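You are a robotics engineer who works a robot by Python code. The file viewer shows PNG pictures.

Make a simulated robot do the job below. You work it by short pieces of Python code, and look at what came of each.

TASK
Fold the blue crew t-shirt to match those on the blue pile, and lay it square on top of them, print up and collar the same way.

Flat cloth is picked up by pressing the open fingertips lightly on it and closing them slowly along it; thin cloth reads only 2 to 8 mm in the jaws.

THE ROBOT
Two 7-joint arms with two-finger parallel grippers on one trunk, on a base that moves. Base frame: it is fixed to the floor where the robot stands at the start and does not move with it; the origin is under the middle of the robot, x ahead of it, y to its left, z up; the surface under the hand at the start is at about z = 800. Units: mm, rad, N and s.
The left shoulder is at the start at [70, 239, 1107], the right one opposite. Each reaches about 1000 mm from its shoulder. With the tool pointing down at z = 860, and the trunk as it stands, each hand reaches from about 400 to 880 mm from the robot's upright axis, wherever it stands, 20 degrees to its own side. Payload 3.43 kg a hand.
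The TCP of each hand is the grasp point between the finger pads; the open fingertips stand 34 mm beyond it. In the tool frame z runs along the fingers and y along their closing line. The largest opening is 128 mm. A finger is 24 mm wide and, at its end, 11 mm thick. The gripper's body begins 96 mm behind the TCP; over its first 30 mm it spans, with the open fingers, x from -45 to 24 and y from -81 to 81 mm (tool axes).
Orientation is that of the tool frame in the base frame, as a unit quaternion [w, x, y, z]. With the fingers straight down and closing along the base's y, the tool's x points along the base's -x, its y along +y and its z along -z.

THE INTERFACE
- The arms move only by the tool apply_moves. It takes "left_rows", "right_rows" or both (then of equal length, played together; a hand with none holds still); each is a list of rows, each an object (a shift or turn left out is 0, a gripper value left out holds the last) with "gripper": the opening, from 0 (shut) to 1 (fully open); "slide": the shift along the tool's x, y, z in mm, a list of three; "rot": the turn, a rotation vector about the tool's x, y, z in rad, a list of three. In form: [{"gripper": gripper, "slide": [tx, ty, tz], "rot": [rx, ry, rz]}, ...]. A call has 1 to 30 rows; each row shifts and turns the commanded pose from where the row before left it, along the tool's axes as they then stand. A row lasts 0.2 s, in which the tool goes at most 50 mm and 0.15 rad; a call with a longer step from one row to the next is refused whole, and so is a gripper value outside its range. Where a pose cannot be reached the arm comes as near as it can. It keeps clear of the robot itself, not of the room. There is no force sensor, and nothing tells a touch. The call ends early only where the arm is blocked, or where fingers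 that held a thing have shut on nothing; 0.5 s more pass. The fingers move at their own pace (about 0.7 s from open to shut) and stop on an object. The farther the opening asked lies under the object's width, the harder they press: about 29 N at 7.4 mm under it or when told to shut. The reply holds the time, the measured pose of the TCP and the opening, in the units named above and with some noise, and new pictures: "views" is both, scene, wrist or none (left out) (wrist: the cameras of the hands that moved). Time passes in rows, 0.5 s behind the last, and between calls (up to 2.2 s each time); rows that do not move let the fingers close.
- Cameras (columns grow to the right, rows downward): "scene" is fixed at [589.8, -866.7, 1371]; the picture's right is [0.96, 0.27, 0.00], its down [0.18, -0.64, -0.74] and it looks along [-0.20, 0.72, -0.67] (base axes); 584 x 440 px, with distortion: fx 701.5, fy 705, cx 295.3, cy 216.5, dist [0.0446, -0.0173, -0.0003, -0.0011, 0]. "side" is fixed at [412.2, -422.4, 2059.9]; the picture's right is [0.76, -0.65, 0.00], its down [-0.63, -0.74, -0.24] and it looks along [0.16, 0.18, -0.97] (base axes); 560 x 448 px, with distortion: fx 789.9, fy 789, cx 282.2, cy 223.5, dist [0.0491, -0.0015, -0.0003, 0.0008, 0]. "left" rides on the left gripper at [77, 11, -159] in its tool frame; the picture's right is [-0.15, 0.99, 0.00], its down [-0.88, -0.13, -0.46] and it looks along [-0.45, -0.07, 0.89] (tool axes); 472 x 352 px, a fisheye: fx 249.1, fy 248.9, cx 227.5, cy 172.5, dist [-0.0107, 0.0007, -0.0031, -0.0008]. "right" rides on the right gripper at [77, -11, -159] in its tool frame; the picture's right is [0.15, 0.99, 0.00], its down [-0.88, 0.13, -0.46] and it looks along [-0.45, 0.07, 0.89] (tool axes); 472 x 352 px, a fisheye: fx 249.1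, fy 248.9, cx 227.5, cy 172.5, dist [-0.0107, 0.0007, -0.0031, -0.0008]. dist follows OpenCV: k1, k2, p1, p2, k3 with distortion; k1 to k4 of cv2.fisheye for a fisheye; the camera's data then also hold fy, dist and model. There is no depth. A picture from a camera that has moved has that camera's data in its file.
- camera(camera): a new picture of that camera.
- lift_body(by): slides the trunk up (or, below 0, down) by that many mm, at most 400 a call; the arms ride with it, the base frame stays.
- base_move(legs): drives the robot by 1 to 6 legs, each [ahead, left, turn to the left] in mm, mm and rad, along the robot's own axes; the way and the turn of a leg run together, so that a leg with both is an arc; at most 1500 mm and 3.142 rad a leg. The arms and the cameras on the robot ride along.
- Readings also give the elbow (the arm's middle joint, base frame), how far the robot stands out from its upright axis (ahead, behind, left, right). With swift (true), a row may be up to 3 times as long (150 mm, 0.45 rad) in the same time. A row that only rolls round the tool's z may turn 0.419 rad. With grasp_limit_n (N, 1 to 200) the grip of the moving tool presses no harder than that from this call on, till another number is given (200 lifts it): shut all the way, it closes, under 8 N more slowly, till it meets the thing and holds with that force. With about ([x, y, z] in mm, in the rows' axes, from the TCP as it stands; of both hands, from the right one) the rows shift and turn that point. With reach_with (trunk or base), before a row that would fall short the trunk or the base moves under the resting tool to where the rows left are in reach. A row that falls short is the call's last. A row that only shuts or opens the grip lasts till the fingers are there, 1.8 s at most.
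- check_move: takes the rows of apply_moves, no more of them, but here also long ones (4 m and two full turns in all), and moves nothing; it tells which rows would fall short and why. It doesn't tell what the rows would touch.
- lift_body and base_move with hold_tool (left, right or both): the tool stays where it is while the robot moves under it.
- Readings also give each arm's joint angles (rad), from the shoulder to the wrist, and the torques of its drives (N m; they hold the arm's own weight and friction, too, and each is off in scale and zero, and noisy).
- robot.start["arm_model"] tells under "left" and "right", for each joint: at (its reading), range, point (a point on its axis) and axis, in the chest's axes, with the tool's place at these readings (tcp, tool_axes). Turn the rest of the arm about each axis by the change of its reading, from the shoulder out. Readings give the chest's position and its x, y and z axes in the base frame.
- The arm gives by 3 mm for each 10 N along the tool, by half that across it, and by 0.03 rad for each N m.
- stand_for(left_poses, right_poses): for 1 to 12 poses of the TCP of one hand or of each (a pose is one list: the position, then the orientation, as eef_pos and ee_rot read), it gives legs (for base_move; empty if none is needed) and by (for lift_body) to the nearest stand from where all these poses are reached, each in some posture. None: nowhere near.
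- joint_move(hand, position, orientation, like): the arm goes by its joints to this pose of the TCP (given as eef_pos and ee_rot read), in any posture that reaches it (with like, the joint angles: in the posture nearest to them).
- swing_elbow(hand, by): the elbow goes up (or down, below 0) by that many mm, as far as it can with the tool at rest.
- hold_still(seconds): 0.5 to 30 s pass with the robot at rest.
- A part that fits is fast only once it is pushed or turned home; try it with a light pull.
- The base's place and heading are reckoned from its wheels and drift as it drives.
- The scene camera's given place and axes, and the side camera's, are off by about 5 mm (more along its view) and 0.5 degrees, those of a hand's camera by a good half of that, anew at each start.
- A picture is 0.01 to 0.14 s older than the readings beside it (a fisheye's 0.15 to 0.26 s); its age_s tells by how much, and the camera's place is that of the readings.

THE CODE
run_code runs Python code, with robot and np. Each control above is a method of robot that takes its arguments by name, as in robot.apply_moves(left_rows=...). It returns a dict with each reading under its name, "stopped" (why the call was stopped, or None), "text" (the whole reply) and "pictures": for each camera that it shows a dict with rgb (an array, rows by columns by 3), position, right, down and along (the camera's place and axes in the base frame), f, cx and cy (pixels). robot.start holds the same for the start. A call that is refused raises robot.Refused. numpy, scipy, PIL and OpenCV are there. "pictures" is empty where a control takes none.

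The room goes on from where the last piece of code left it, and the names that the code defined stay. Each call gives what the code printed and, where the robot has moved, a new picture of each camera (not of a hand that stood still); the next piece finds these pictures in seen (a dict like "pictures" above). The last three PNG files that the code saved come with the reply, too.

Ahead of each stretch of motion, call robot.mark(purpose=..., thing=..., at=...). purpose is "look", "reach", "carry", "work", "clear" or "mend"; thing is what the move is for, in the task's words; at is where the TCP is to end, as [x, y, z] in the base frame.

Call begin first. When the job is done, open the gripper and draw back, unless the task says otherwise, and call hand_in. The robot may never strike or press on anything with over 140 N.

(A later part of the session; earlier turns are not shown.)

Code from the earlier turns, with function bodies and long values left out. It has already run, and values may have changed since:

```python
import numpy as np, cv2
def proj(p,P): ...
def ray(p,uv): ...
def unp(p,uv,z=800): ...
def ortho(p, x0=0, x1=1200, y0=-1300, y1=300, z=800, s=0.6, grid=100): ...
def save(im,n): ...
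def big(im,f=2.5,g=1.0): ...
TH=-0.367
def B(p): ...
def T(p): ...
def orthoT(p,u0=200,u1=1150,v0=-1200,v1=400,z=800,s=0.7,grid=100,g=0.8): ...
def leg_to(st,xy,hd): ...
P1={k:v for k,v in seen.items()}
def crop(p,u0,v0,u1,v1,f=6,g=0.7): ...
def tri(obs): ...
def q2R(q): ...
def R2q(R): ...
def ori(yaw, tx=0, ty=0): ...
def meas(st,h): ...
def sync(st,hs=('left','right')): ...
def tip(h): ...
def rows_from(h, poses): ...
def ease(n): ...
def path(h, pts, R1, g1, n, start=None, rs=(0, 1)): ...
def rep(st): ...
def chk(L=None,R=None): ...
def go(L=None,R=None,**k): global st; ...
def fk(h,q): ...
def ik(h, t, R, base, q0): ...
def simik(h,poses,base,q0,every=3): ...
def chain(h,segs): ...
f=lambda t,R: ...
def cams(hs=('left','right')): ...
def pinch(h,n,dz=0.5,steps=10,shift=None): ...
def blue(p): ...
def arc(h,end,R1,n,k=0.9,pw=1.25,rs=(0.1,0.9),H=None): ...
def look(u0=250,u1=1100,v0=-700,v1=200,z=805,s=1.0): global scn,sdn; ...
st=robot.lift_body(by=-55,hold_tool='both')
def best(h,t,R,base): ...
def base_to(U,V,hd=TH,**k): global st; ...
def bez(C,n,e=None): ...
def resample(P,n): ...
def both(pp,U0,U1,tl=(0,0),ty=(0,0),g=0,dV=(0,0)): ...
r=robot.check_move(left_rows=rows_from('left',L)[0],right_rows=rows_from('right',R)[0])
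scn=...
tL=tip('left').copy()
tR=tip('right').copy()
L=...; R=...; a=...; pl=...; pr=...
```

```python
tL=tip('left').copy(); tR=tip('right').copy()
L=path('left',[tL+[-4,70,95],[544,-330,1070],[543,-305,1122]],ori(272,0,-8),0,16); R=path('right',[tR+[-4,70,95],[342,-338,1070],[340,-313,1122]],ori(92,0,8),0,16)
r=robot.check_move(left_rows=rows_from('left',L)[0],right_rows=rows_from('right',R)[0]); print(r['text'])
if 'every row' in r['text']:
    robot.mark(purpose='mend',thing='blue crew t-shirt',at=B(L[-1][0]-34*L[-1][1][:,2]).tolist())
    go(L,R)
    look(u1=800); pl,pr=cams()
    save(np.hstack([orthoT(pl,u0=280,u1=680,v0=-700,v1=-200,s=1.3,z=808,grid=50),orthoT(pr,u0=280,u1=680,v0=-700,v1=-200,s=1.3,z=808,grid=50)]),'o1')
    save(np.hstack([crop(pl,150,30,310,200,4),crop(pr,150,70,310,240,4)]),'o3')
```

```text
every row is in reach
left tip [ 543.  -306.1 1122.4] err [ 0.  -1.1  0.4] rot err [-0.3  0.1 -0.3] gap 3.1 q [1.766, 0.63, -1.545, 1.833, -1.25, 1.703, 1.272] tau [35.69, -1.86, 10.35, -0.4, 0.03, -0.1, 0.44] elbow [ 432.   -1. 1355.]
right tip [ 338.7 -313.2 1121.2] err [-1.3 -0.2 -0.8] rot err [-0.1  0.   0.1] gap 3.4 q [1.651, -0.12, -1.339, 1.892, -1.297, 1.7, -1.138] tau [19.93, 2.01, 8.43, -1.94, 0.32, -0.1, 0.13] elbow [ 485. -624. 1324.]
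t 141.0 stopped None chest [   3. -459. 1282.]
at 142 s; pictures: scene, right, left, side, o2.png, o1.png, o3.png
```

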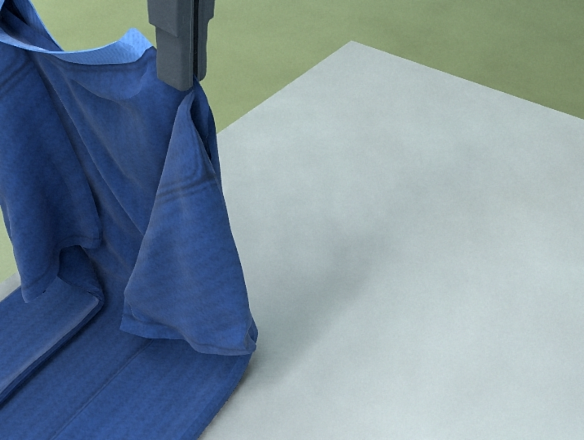

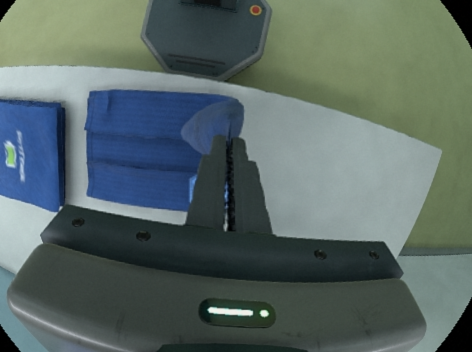

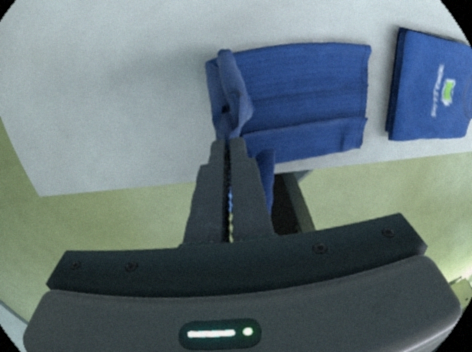

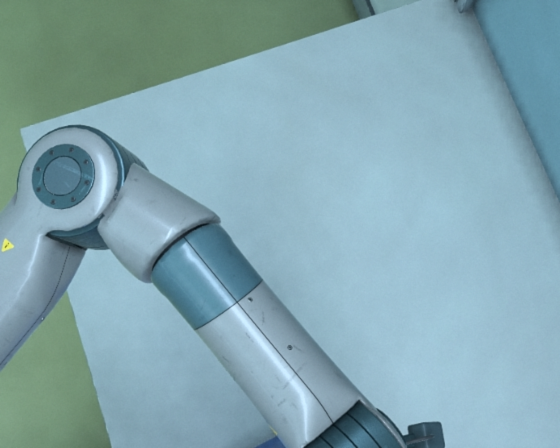

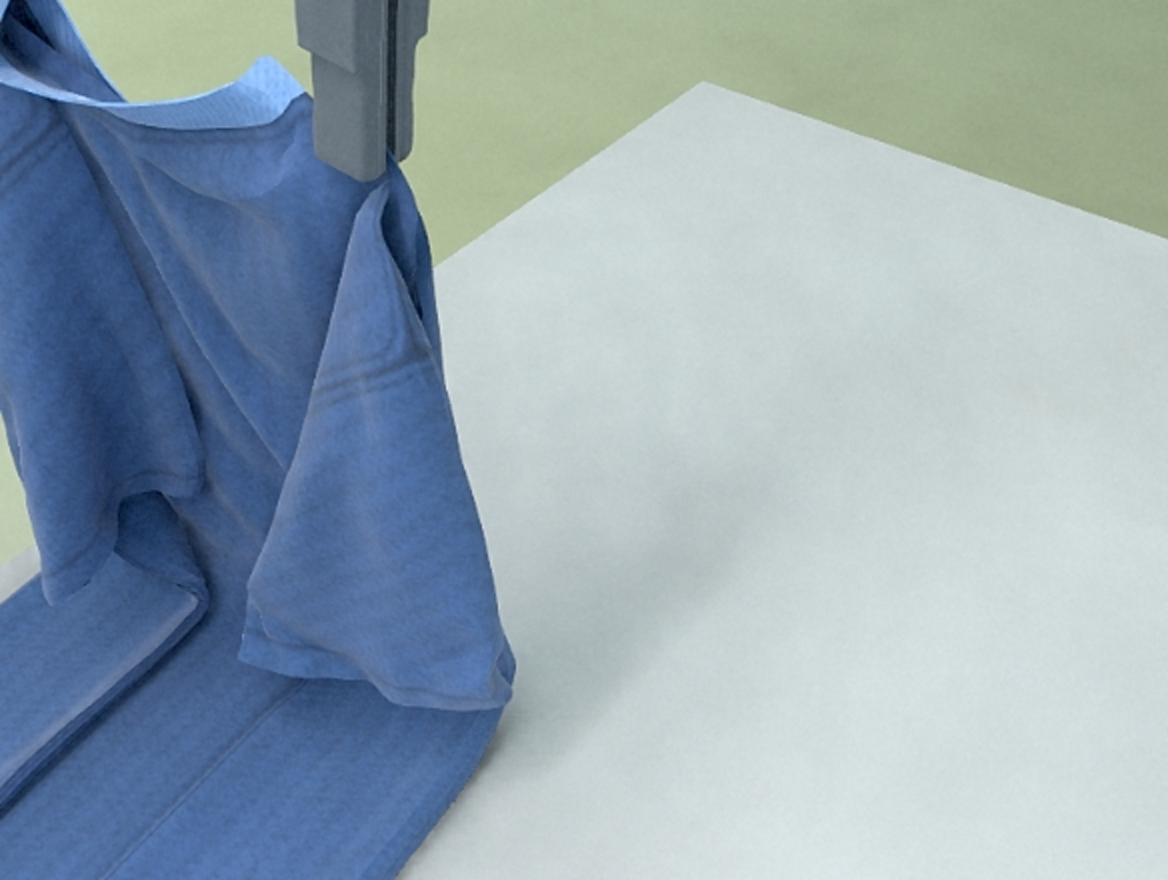

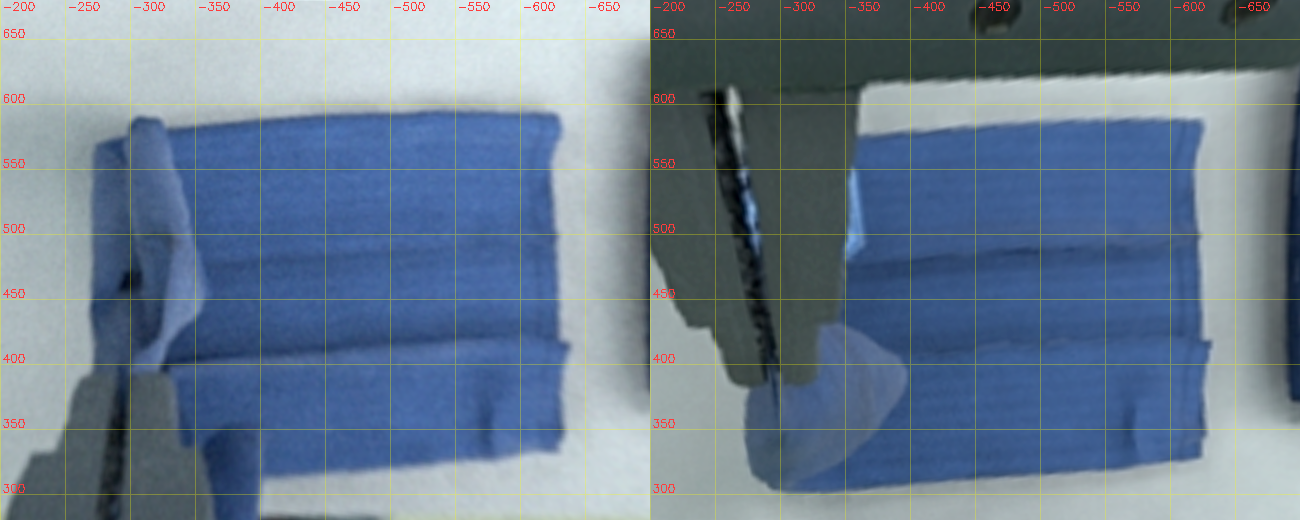

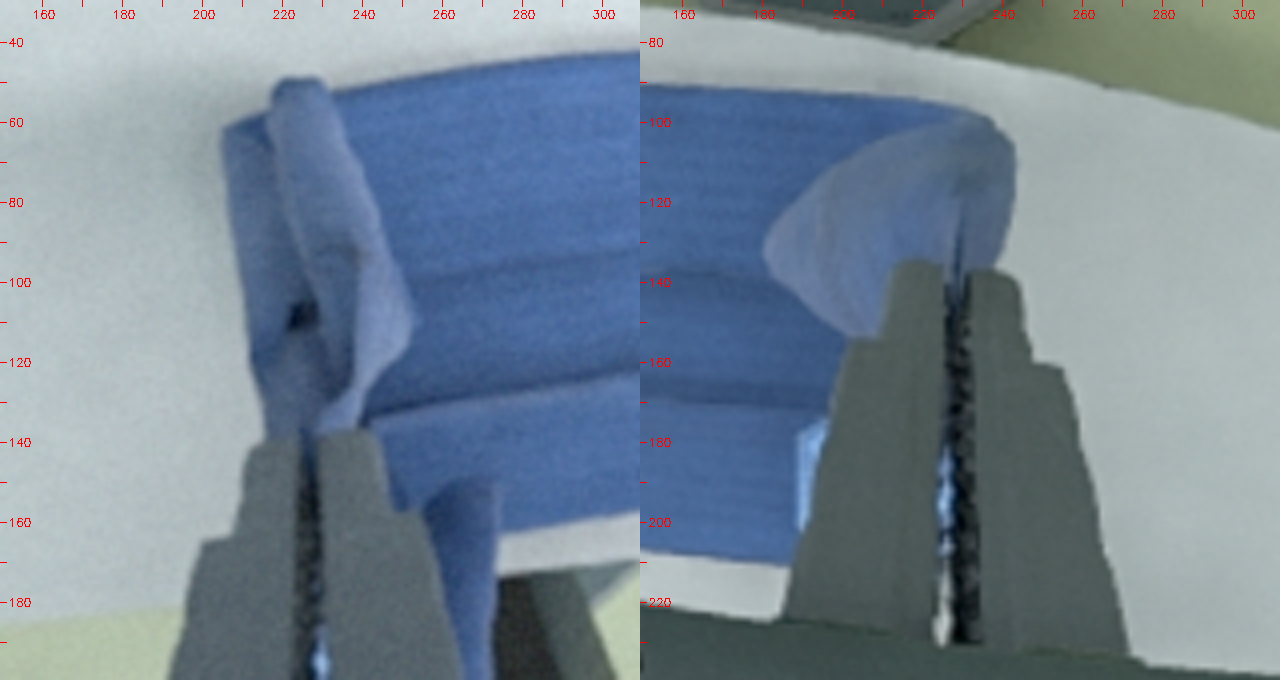

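```python
print('far sleeve',tri([(scn,(256,337)),(pl,(224,49))]))
KL=np.array([[543,-305,1122],[535,-303,1140],[526,-312,1143],[518,-345,1108],[518,-400,1048],[530,-460,982],[548,-520,915]])
KR=np.array([[340,-313,1122],[340,-309,1140],[342,-316,1143],[345,-348,1108],[348,-403,1048],[351,-463,982],[353,-523,915]])
from scipy.interpolate import PchipInterpolator
def spline2(KL,KR,n):
    d=np.r_[0,np.cumsum(np.linalg.norm(np.diff((KL+KR)/2,axis=0),axis=1))]; e=ease(n)*d[-1]
    return PchipInterpolator(d,KL)(e),PchipInterpolator(d,KR)(e),e/d[-1]
a,b,e=spline2(KL,KR,20)
L=[(p,ori(272,12*k,-8+5*k),0) for p,k in zip(a,e)]; R=[(p,ori(92,-12*k,8-5*k),0) for p,k in zip(b,e)]
r=robot.check_move(left_rows=rows_from('left',L)[0],right_rows=rows_from('right',R)[0]); print(r['text'])
if 'every row' in r['text']:
    robot.mark(purpose='work',thing='blue crew t-shirt',at=B(L[-1][0]-34*L[-1][1][:,2]).tolist())
    go(L,R)
    look(u1=800); pl,pr=cams()
    save(np.hstack([orthoT(pl,u0=280,u1=680,v0=-700,v1=-200,s=1.3,z=810,grid=50),orthoT(pr,u0=280,u1=680,v0=-700,v1=-200,s=1.3,z=810,grid=50)]),'o1')
    save(np.hstack([big(pl['rgb'],1.6,0.7),big(pr['rgb'],1.6,0.7)]),'o3')
```

```text
far sleeve (array([ 601.4, -311.3,  885.3]), [array([-3.7, -0.3]), array([-1.3, -1.4])])
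every row is in reach
left tip [ 547.6 -520.7  915.1] err [-0.4 -0.7  0.1] rot err [-0.4 -0.2 -0.3] gap 3.1 q [1.538, 0.024, -1.799, 1.497, -1.553, 1.543, 1.524] tau [39.44, -0.79, 10.29, 1.19, 0.17, 0.27, 0.21] elbow [ 499. -250. 1260.]
right tip [ 353.6 -523.9  915. ] err [ 0.6 -0.9 -0. ] rot err [-0.2 -0.3  0.2] gap 3.4 q [1.239, 0.571, -1.566, 2.429, -1.888, 1.457, -1.358] tau [18.24, 2.5, 6.42, 2.11, 0.0, -0.26, 0.12] elbow [ 419. -910. 1159.]
t 147.0 stopped None chest [   3. -462. 1281.]
at 147 s; pictures: scene, right, left, side, o2.png, o1.png, o3.png
```

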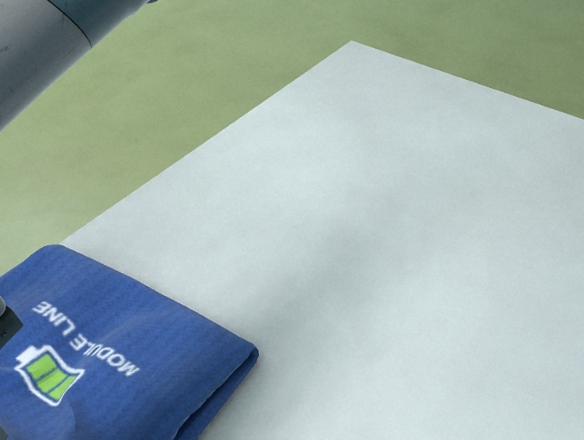

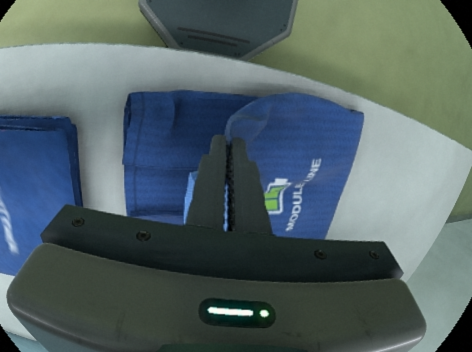

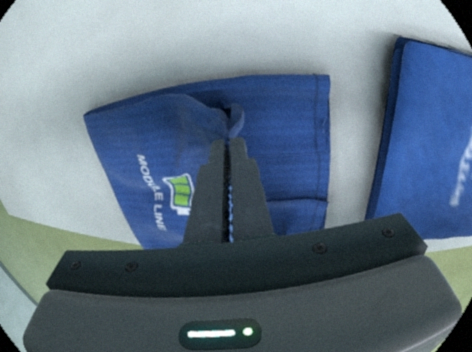

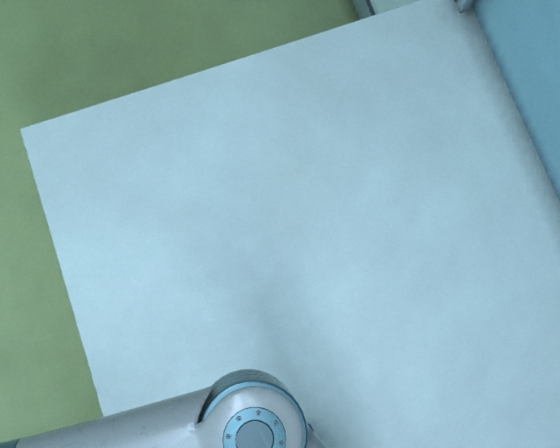

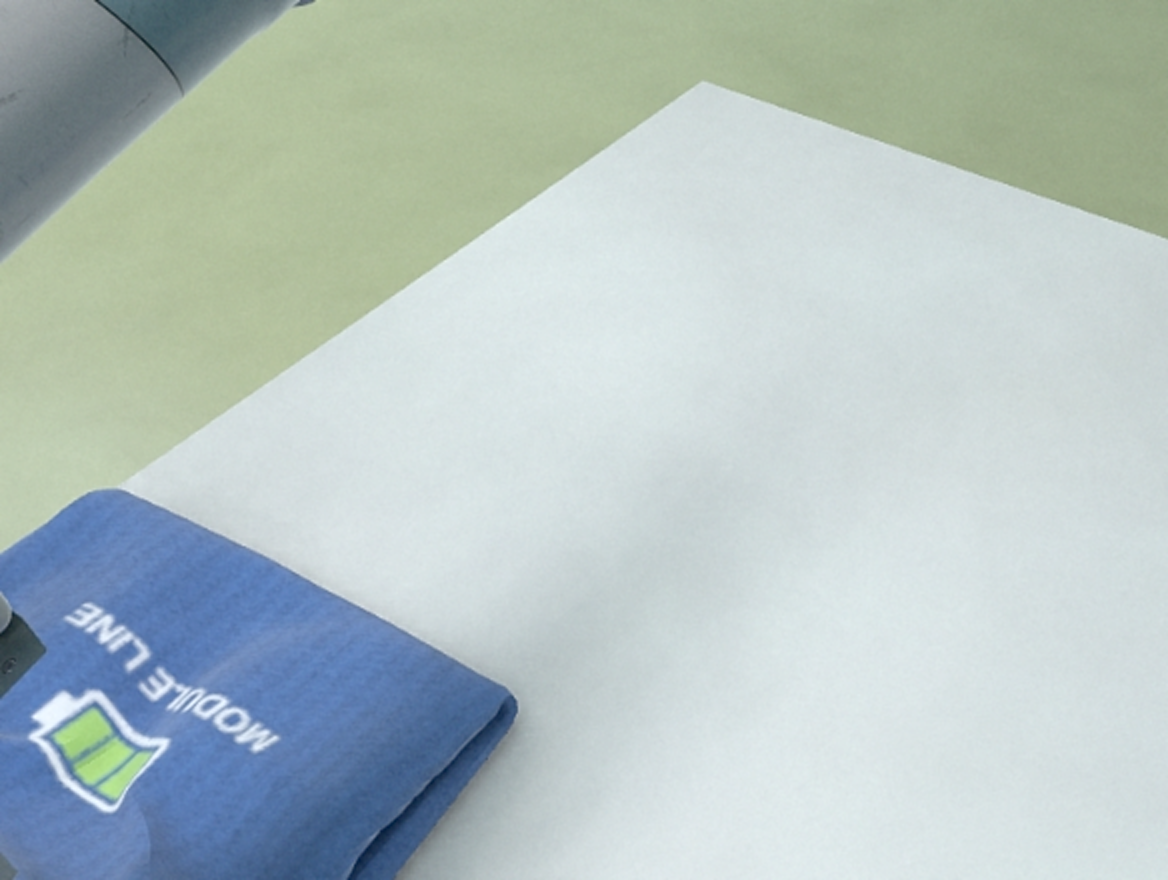

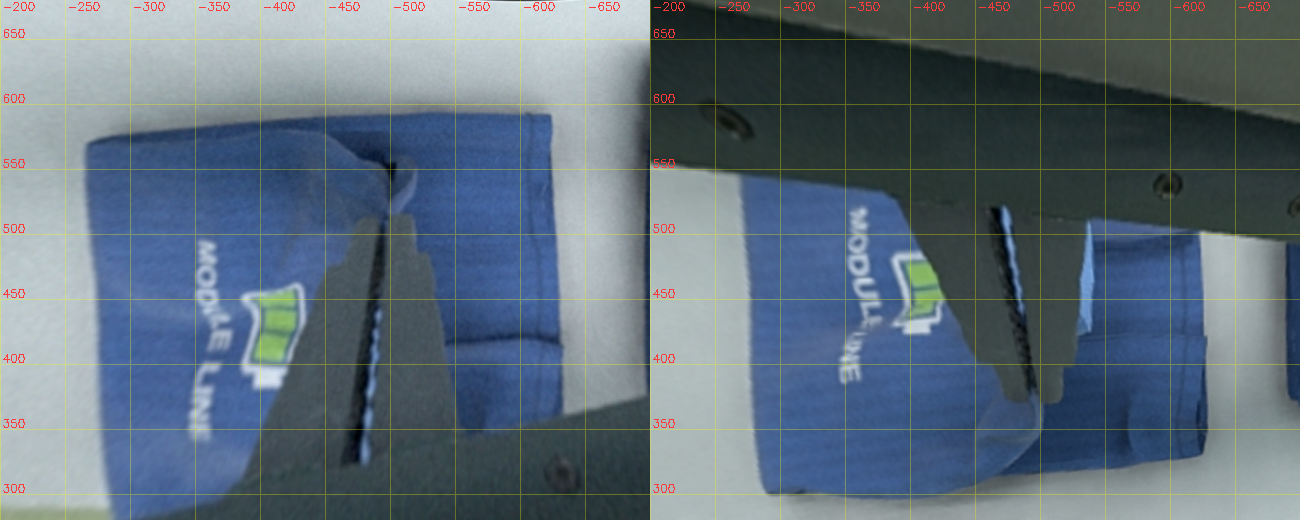

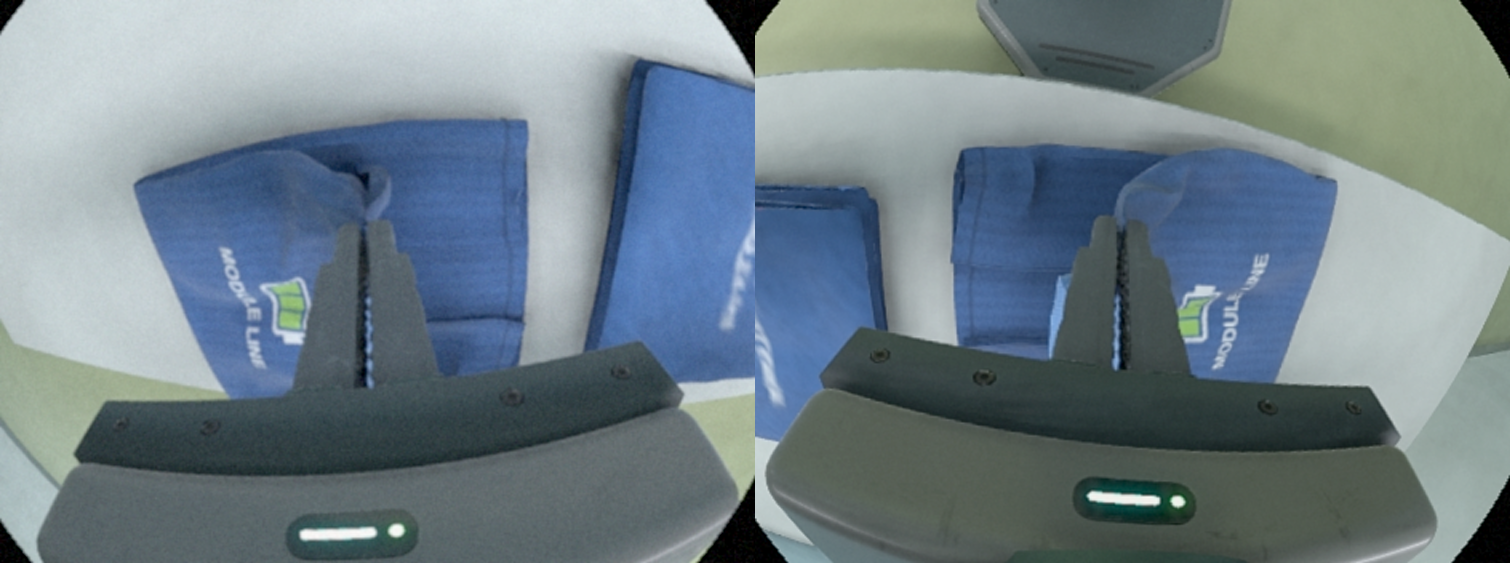

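```python
KL=np.array([tip('left'),[555,-555,872],[560,-578,842],[562,-590,826]]); KR=np.array([tip('right'),[354,-559,872],[355,-582,842],[355,-594,826]])
a,b,e=spline2(KL,KR,10)
L=[(p,ori(272,12+10*k,-3+3*k),0) for p,k in zip(a,e)]; R=[(p,ori(92,-12-10*k,3-3*k),0) for p,k in zip(b,e)]
r=robot.check_move(left_rows=rows_from('left',L)[0],right_rows=rows_from('right',R)[0]); print(r['text'])
if 'every row' in r['text']:
    robot.mark(purpose='work',thing='blue crew t-shirt',at=B(L[-1][0]-34*L[-1][1][:,2]).tolist())
    go(L,R)
    look(u1=800); pl,pr=cams()
    save(np.hstack([orthoT(pl,u0=280,u1=680,v0=-750,v1=-250,s=1.3,z=810,grid=50),orthoT(pr,u0=280,u1=680,v0=-750,v1=-250,s=1.3,z=810,grid=50)]),'o1')
    save(np.hstack([big(pl['rgb'],1.6,0.7),big(pr['rgb'],1.6,0.7)]),'o3')
```

```text
every row is in reach
left tip [ 562.4 -590.5  826.8] err [ 0.4 -0.5  0.8] rot err [-0.2 -0.1  0. ] gap 2.8 q [1.388, -0.312, -1.939, 0.988, -1.625, 1.588, 1.393] tau [36.61, -4.4, 7.12, 0.75, -0.16, 0.18, 0.35] elbow [ 458. -389. 1197.]
right tip [ 355.6 -594.3  826.1] err [ 0.6 -0.3  0.1] rot err [ 0.1 -0.3 -0. ] gap 3.4 q [1.018, 0.915, -1.641, 2.386, -2.14, 1.096, -1.689] tau [13.64, 6.73, 5.45, 3.77, 0.11, -0.28, 0.15] elbow [  303. -1024.  1128.]
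t 149.5 stopped None chest [   2. -464. 1281.]
at 150 s; pictures: scene, right, left, side, o2.png, o1.png, o3.png
```

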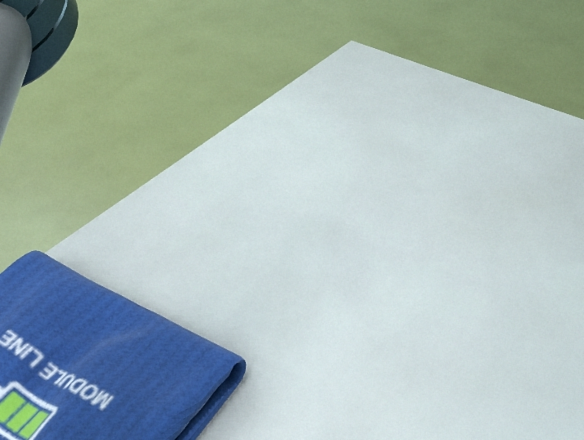

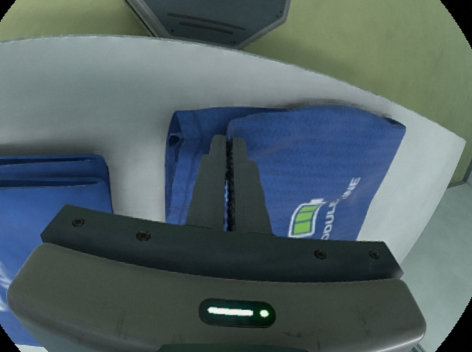

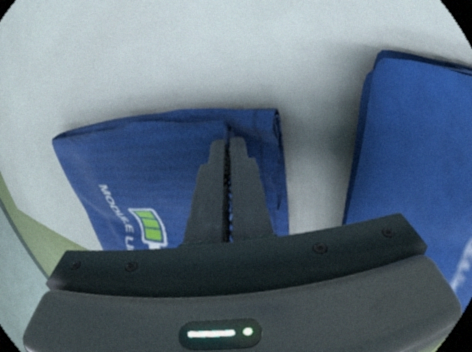

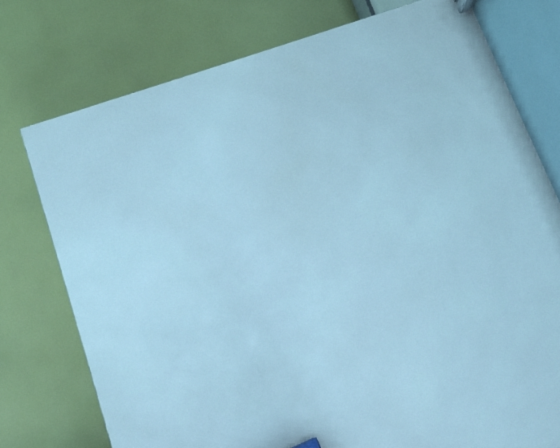

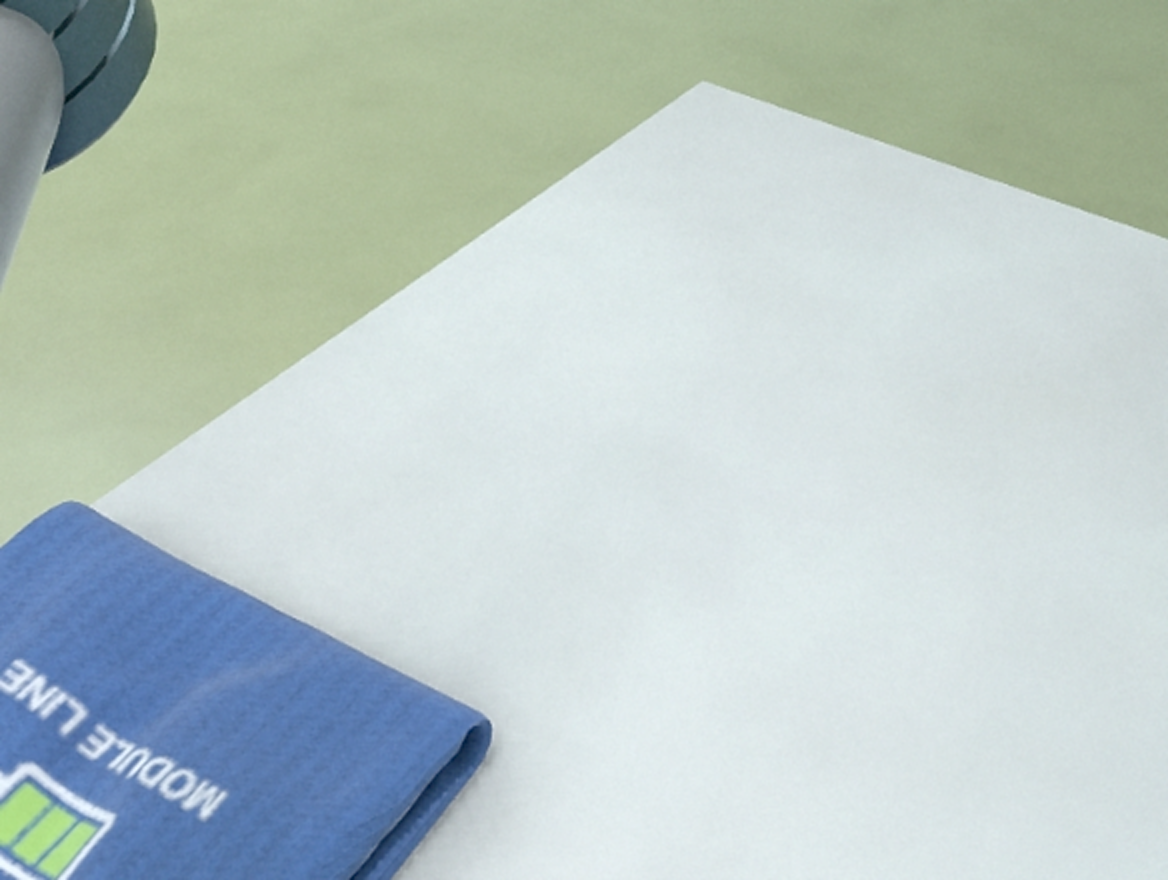

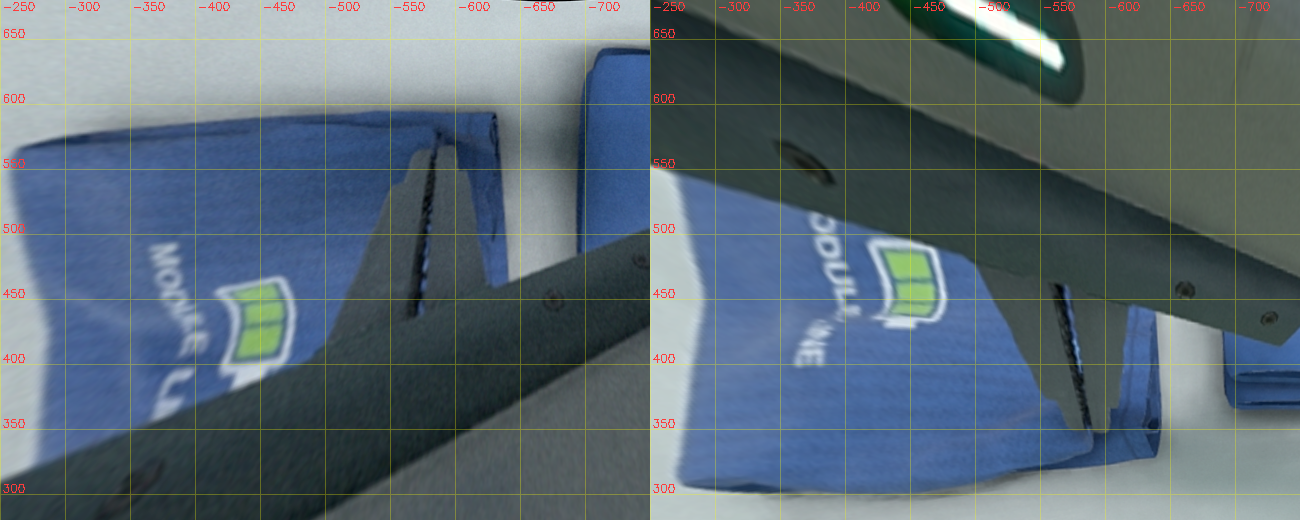

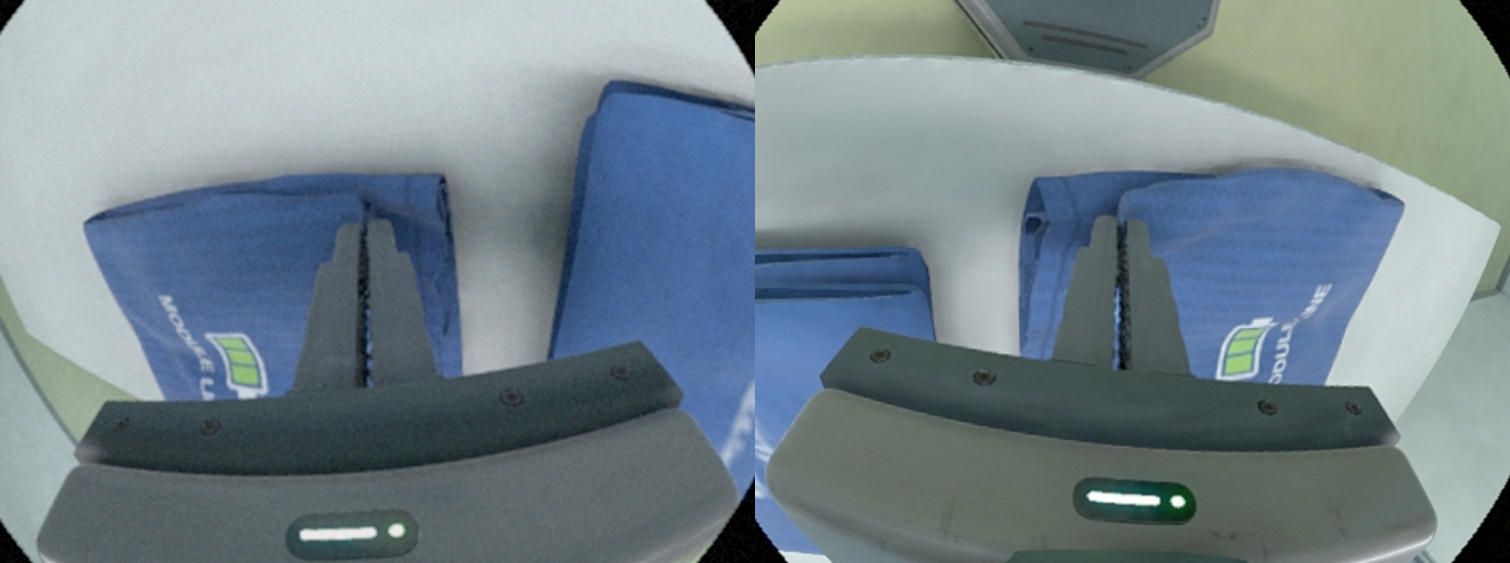

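```python
tL=tip('left').copy(); tR=tip('right').copy()
L=path('left',[tL+[0,-8,2],tL+[0,-12,15],[564,-592,862]],ori(272,4,0),78,8); R=path('right',[tR+[0,-8,2],tR+[0,-12,15],[351,-600,862]],ori(92,-4,0),78,8)
gs=[12,18,24,34,50,66,78,78]
L=[(p,r,g) for (p,r,_),g in zip(L,gs)]; R=[(p,r,g) for (p,r,_),g in zip(R,gs)]
robot.mark(purpose='clear',thing='blue crew t-shirt',at=B(L[-1][0]-34*L[-1][1][:,2]).tolist())
go(L,R)
pB=cams()
robot.mark(purpose='reach',thing='blue crew t-shirt',at=B(L[-1][0]-34*L[-1][1][:,2]).tolist())
base_to(-12,-792,TH-0.008,hold_tool='both')
pl,pr=cams(); scn=robot.camera(camera='scene')['pictures']['scene']
save(np.hstack([orthoT(pl,u0=280,u1=680,v0=-780,v1=-400,s=1.9,z=812,grid=20),orthoT(pr,u0=280,u1=680,v0=-780,v1=-400,s=1.9,z=812,grid=20)]),'o1')
save(np.hstack([big(pl['rgb'],1.6,0.7),big(pr['rgb'],1.6,0.7)]),'o3')
```

```text
left tip [ 563.7 -593.   862.9] err [-0.3 -1.   0.9] rot err [ 0.1 -0.1 -0.1] gap 77.8 q [1.449, -0.072, -1.813, 1.351, -1.653, 1.386, 1.497] tau [38.6, -2.63, 9.96, 1.81, 0.01, 0.13, 0.24] elbow [ 491. -290. 1222.]
right tip [ 350.3 -600.2  861.4] err [-0.7 -0.2 -0.6] rot err [ 0.  -0.3  0. ] gap 78.4 q [1.157, 0.691, -1.656, 2.463, -2.063, 1.536, -1.412] tau [15.79, 3.51, 5.48, 3.34, 0.0, 0.06, 0.14] elbow [ 382. -954. 1137.]
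t 152.4 stopped None chest [   3. -463. 1281.]
leg [  -4.136 -327.985    0.002]
left tip [ 562.2 -596.2  862.2] err [-1.8 -4.2  0.2] rot err [-0.1 -0.2 -0.1] gap 77.8 q [1.51, 0.641, -1.899, 1.833, -1.747, 1.299, 1.281] tau [35.56, -0.58, 9.93, 2.09, 0.11, 0.22, 0.4] elbow [ 424. -329. 1251.]
right tip [ 348.9 -602.7  861.5] err [-2.1 -2.7 -0.5] rot err [-0.1 -0.3  0. ] gap 78.4 q [1.154, -0.14, -1.632, 1.826, -2.004, 1.611, -1.236] tau [19.15, -4.85, 8.29, 2.21, 0.1, -0.12, 0.08] elbow [ 438. -947. 1112.]
t 159.5 stopped None chest [  -7. -791. 1283.]
base [ -14.  -789.6    0. ] -0.012
at 160 s; pictures: scene, right, left, side, o1.png, o3.png
```

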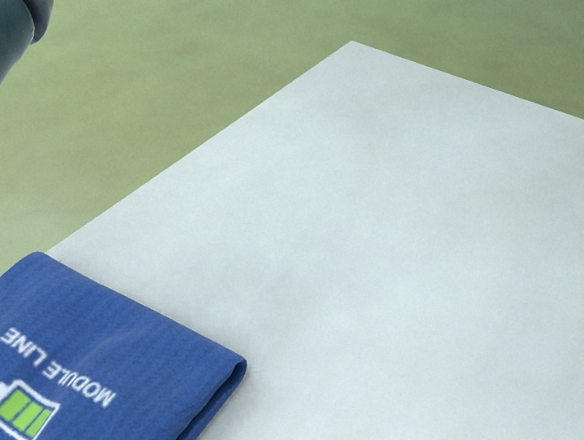

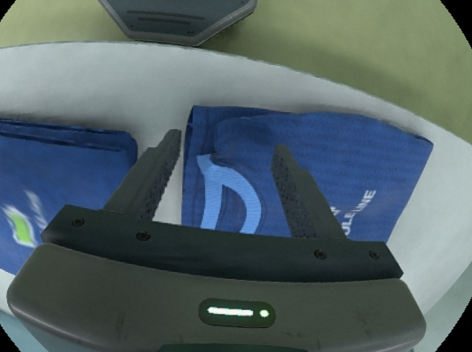

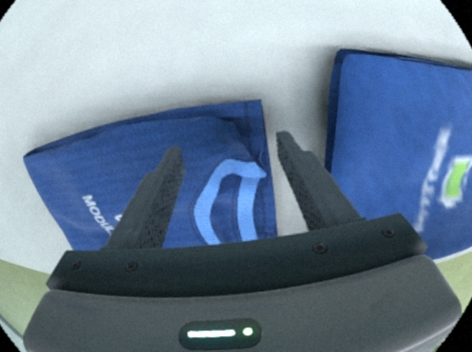

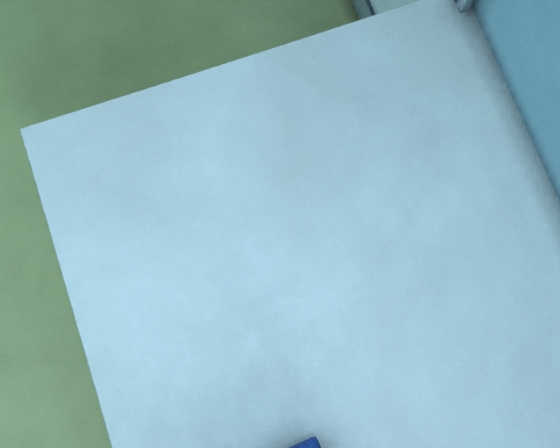

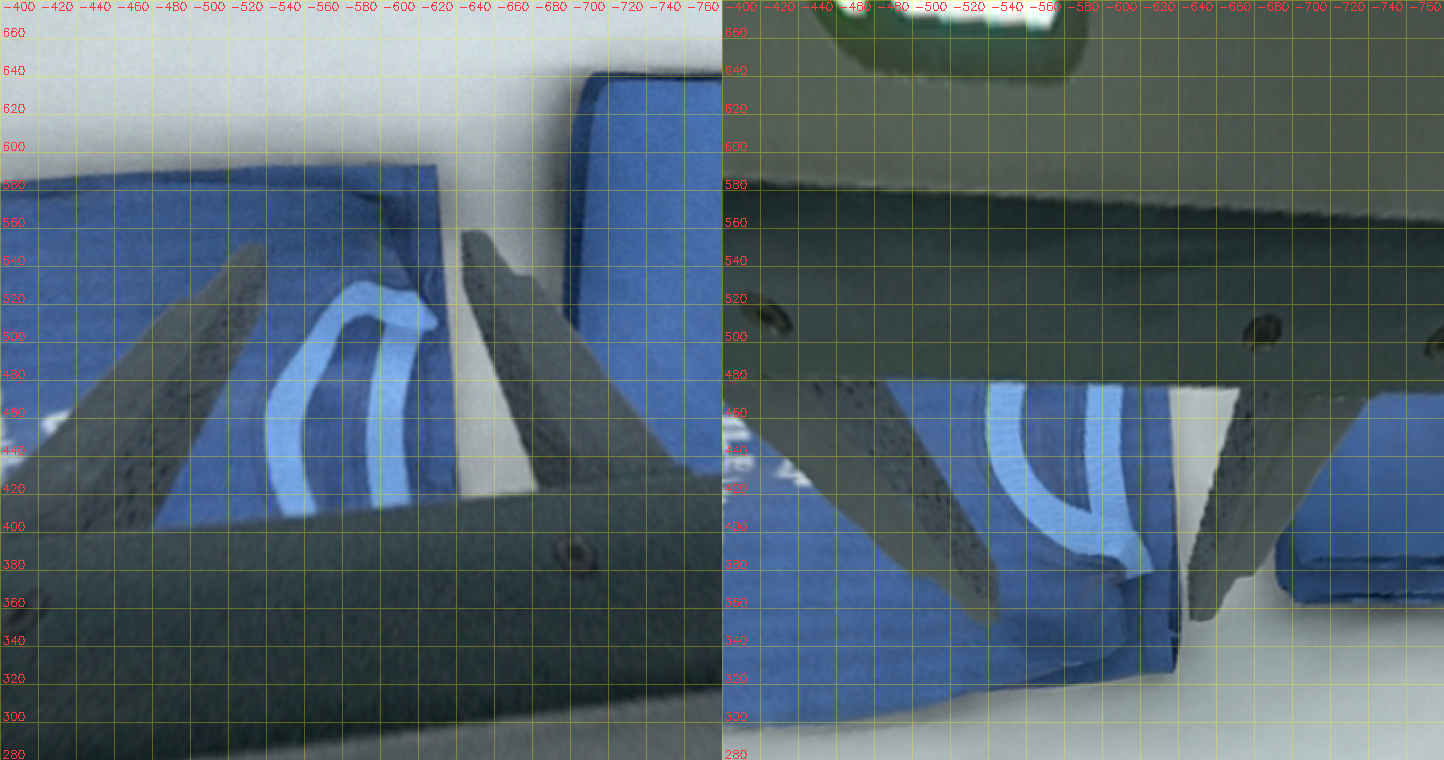

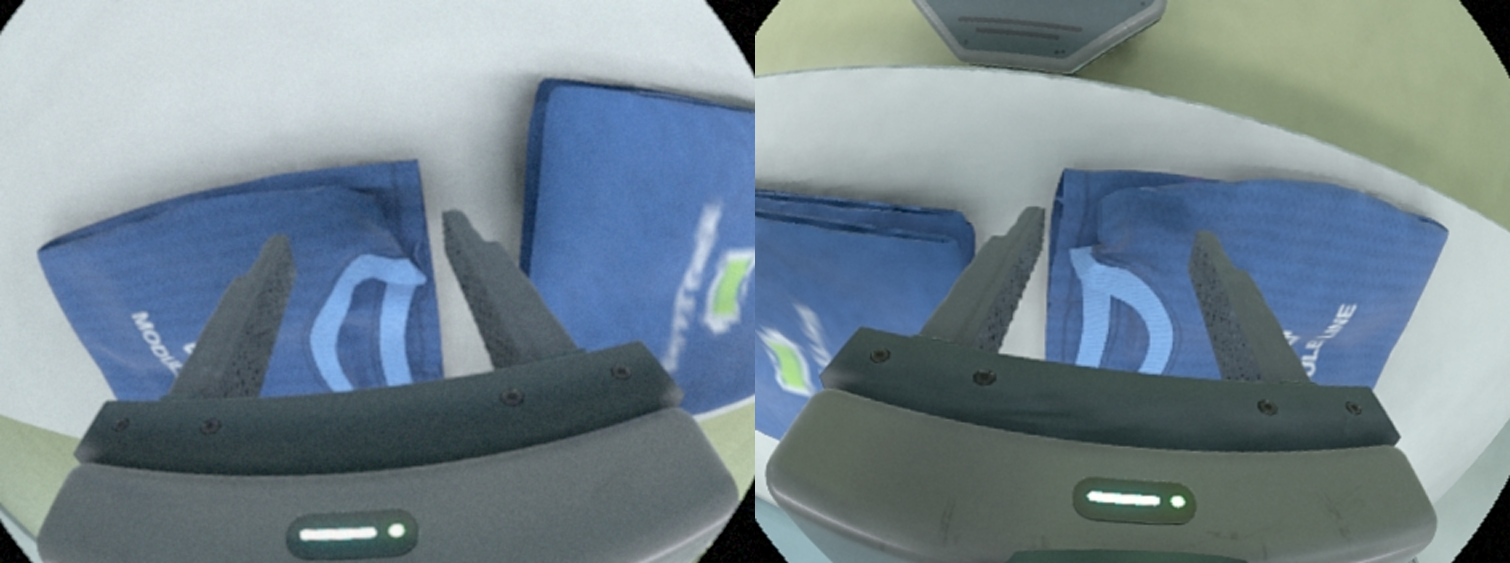

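```python
sync(st)
save(np.hstack([crop(pl,310,30,472,270,3.2),crop(pr,0,100,162,340,3.2)]),'o3')
save(np.hstack([orthoT(pl,u0=330,u1=700,v0=-1060,v1=-660,s=1.8,z=850,grid=20),orthoT(pr,u0=330,u1=700,v0=-1060,v1=-660,s=1.8,z=850,grid=20)]),'o1')
save(orthoT(P1['right'],u0=330,u1=700,v0=-1060,v1=-660,s=1.8,z=850,grid=20),'o2')
print([T(p['position']).round(0) for p in (pl,pr,P1['right'])])
```

```text
[array([ 640., -619., 1054.]), array([ 272., -629., 1053.]), array([ 325., -755., 1239.])]
at 160 s; pictures: o3.png, o1.png, o2.png
```

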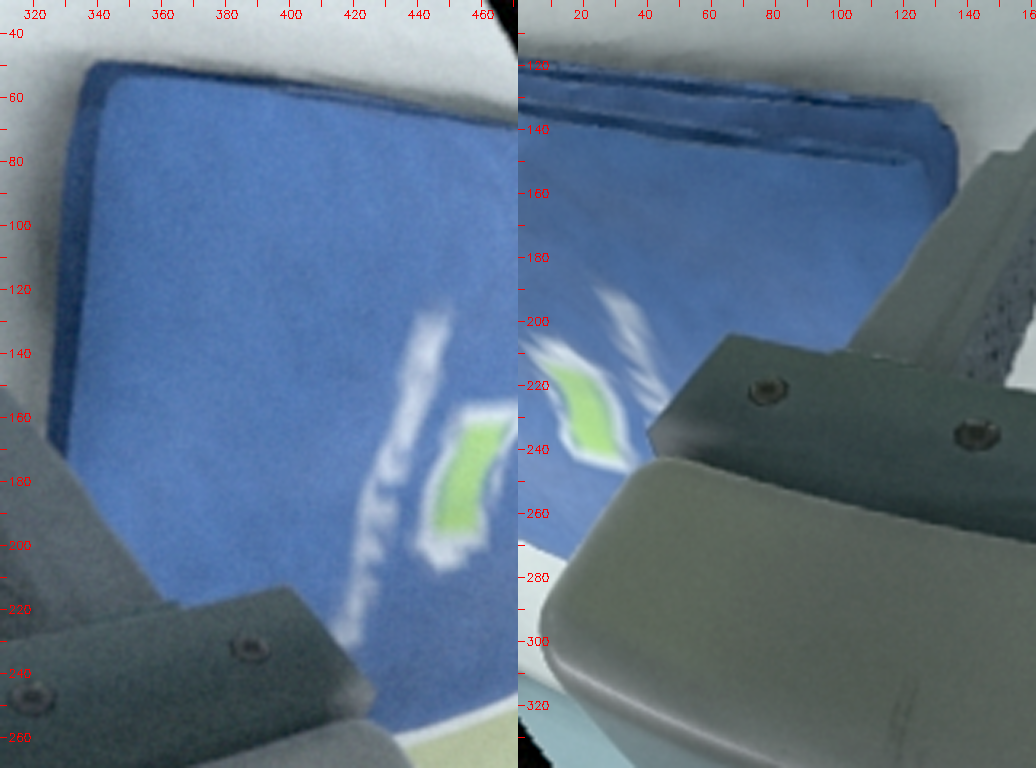

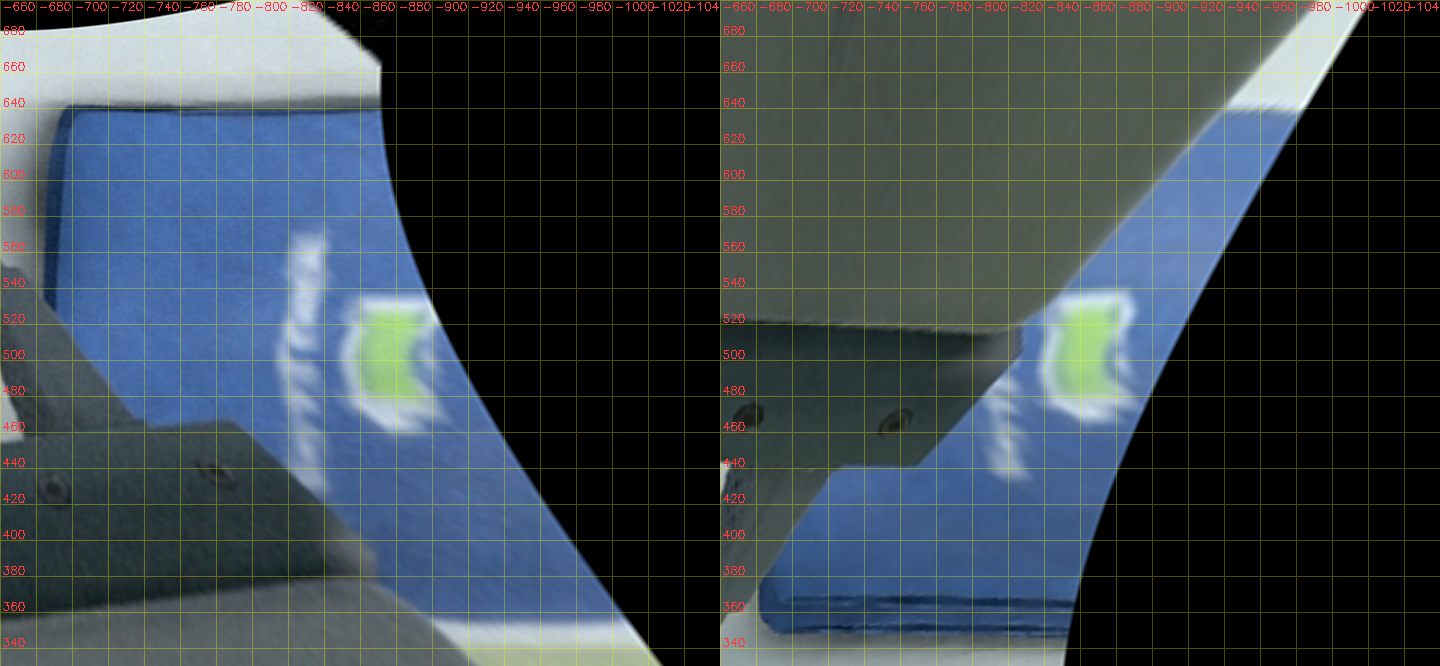

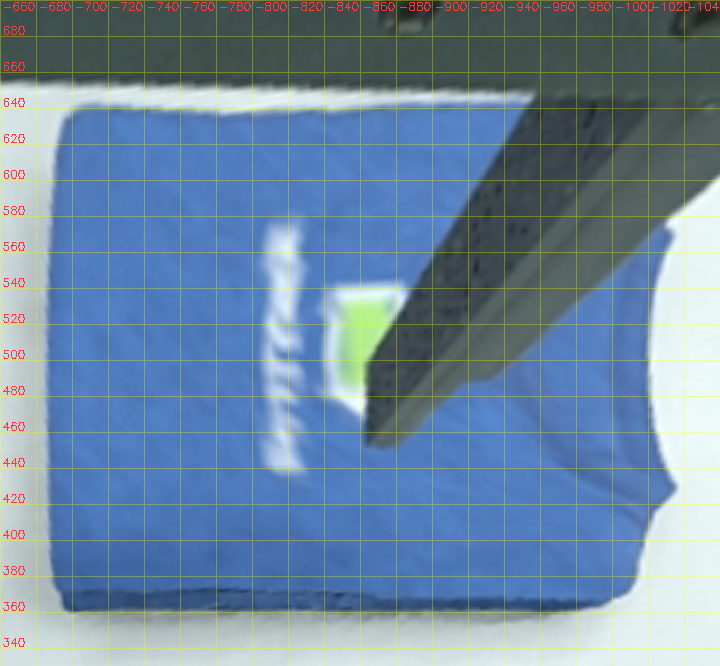

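```python
L=path('left',[[564,-590,830],[564,-590,816],[564,-590,805.5]],ori(273,4),72,8); R=path('right',[[351,-600,830],[351,-600,816],[351,-600,805.5]],ori(93,-4),72,8)
chk(L,R)
robot.mark(purpose='reach',thing='blue crew t-shirt',at=B([563,-560,841]).tolist())
go(L,R)
pl,pr=cams(); save(np.hstack([crop(pl,130,80,330,240,3.8),crop(pr,130,80,330,240,3.8)]),'o3')
```

```text
left_rows max step 10.6 0.003
right_rows max step 10.4 0.003
every row is in reach
left tip [ 564.1 -589.8  808.2] err [0.1 0.2 2.7] rot err [ 0.2 -0.2 -0.2] gap 71.7 q [1.419, 0.625, -1.918, 1.761, -1.822, 1.239, 1.278] tau [31.28, 1.33, 7.76, 2.26, -0.02, -0.07, 0.26] elbow [ 423. -333. 1218.]
right tip [ 350.9 -599.6  807.1] err [-0.1  0.4  1.6] rot err [0.  0.1 0.1] gap 71.1 q [1.094, -0.134, -1.705, 1.74, -2.068, 1.52, -1.304] tau [16.88, -4.76, 6.07, 2.06, 0.01, -0.04, 0.04] elbow [ 427. -949. 1087.]
t 161.5 stopped None chest [  -8. -792. 1283.]
at 162 s; pictures: scene, right, left, side, o3.png
```

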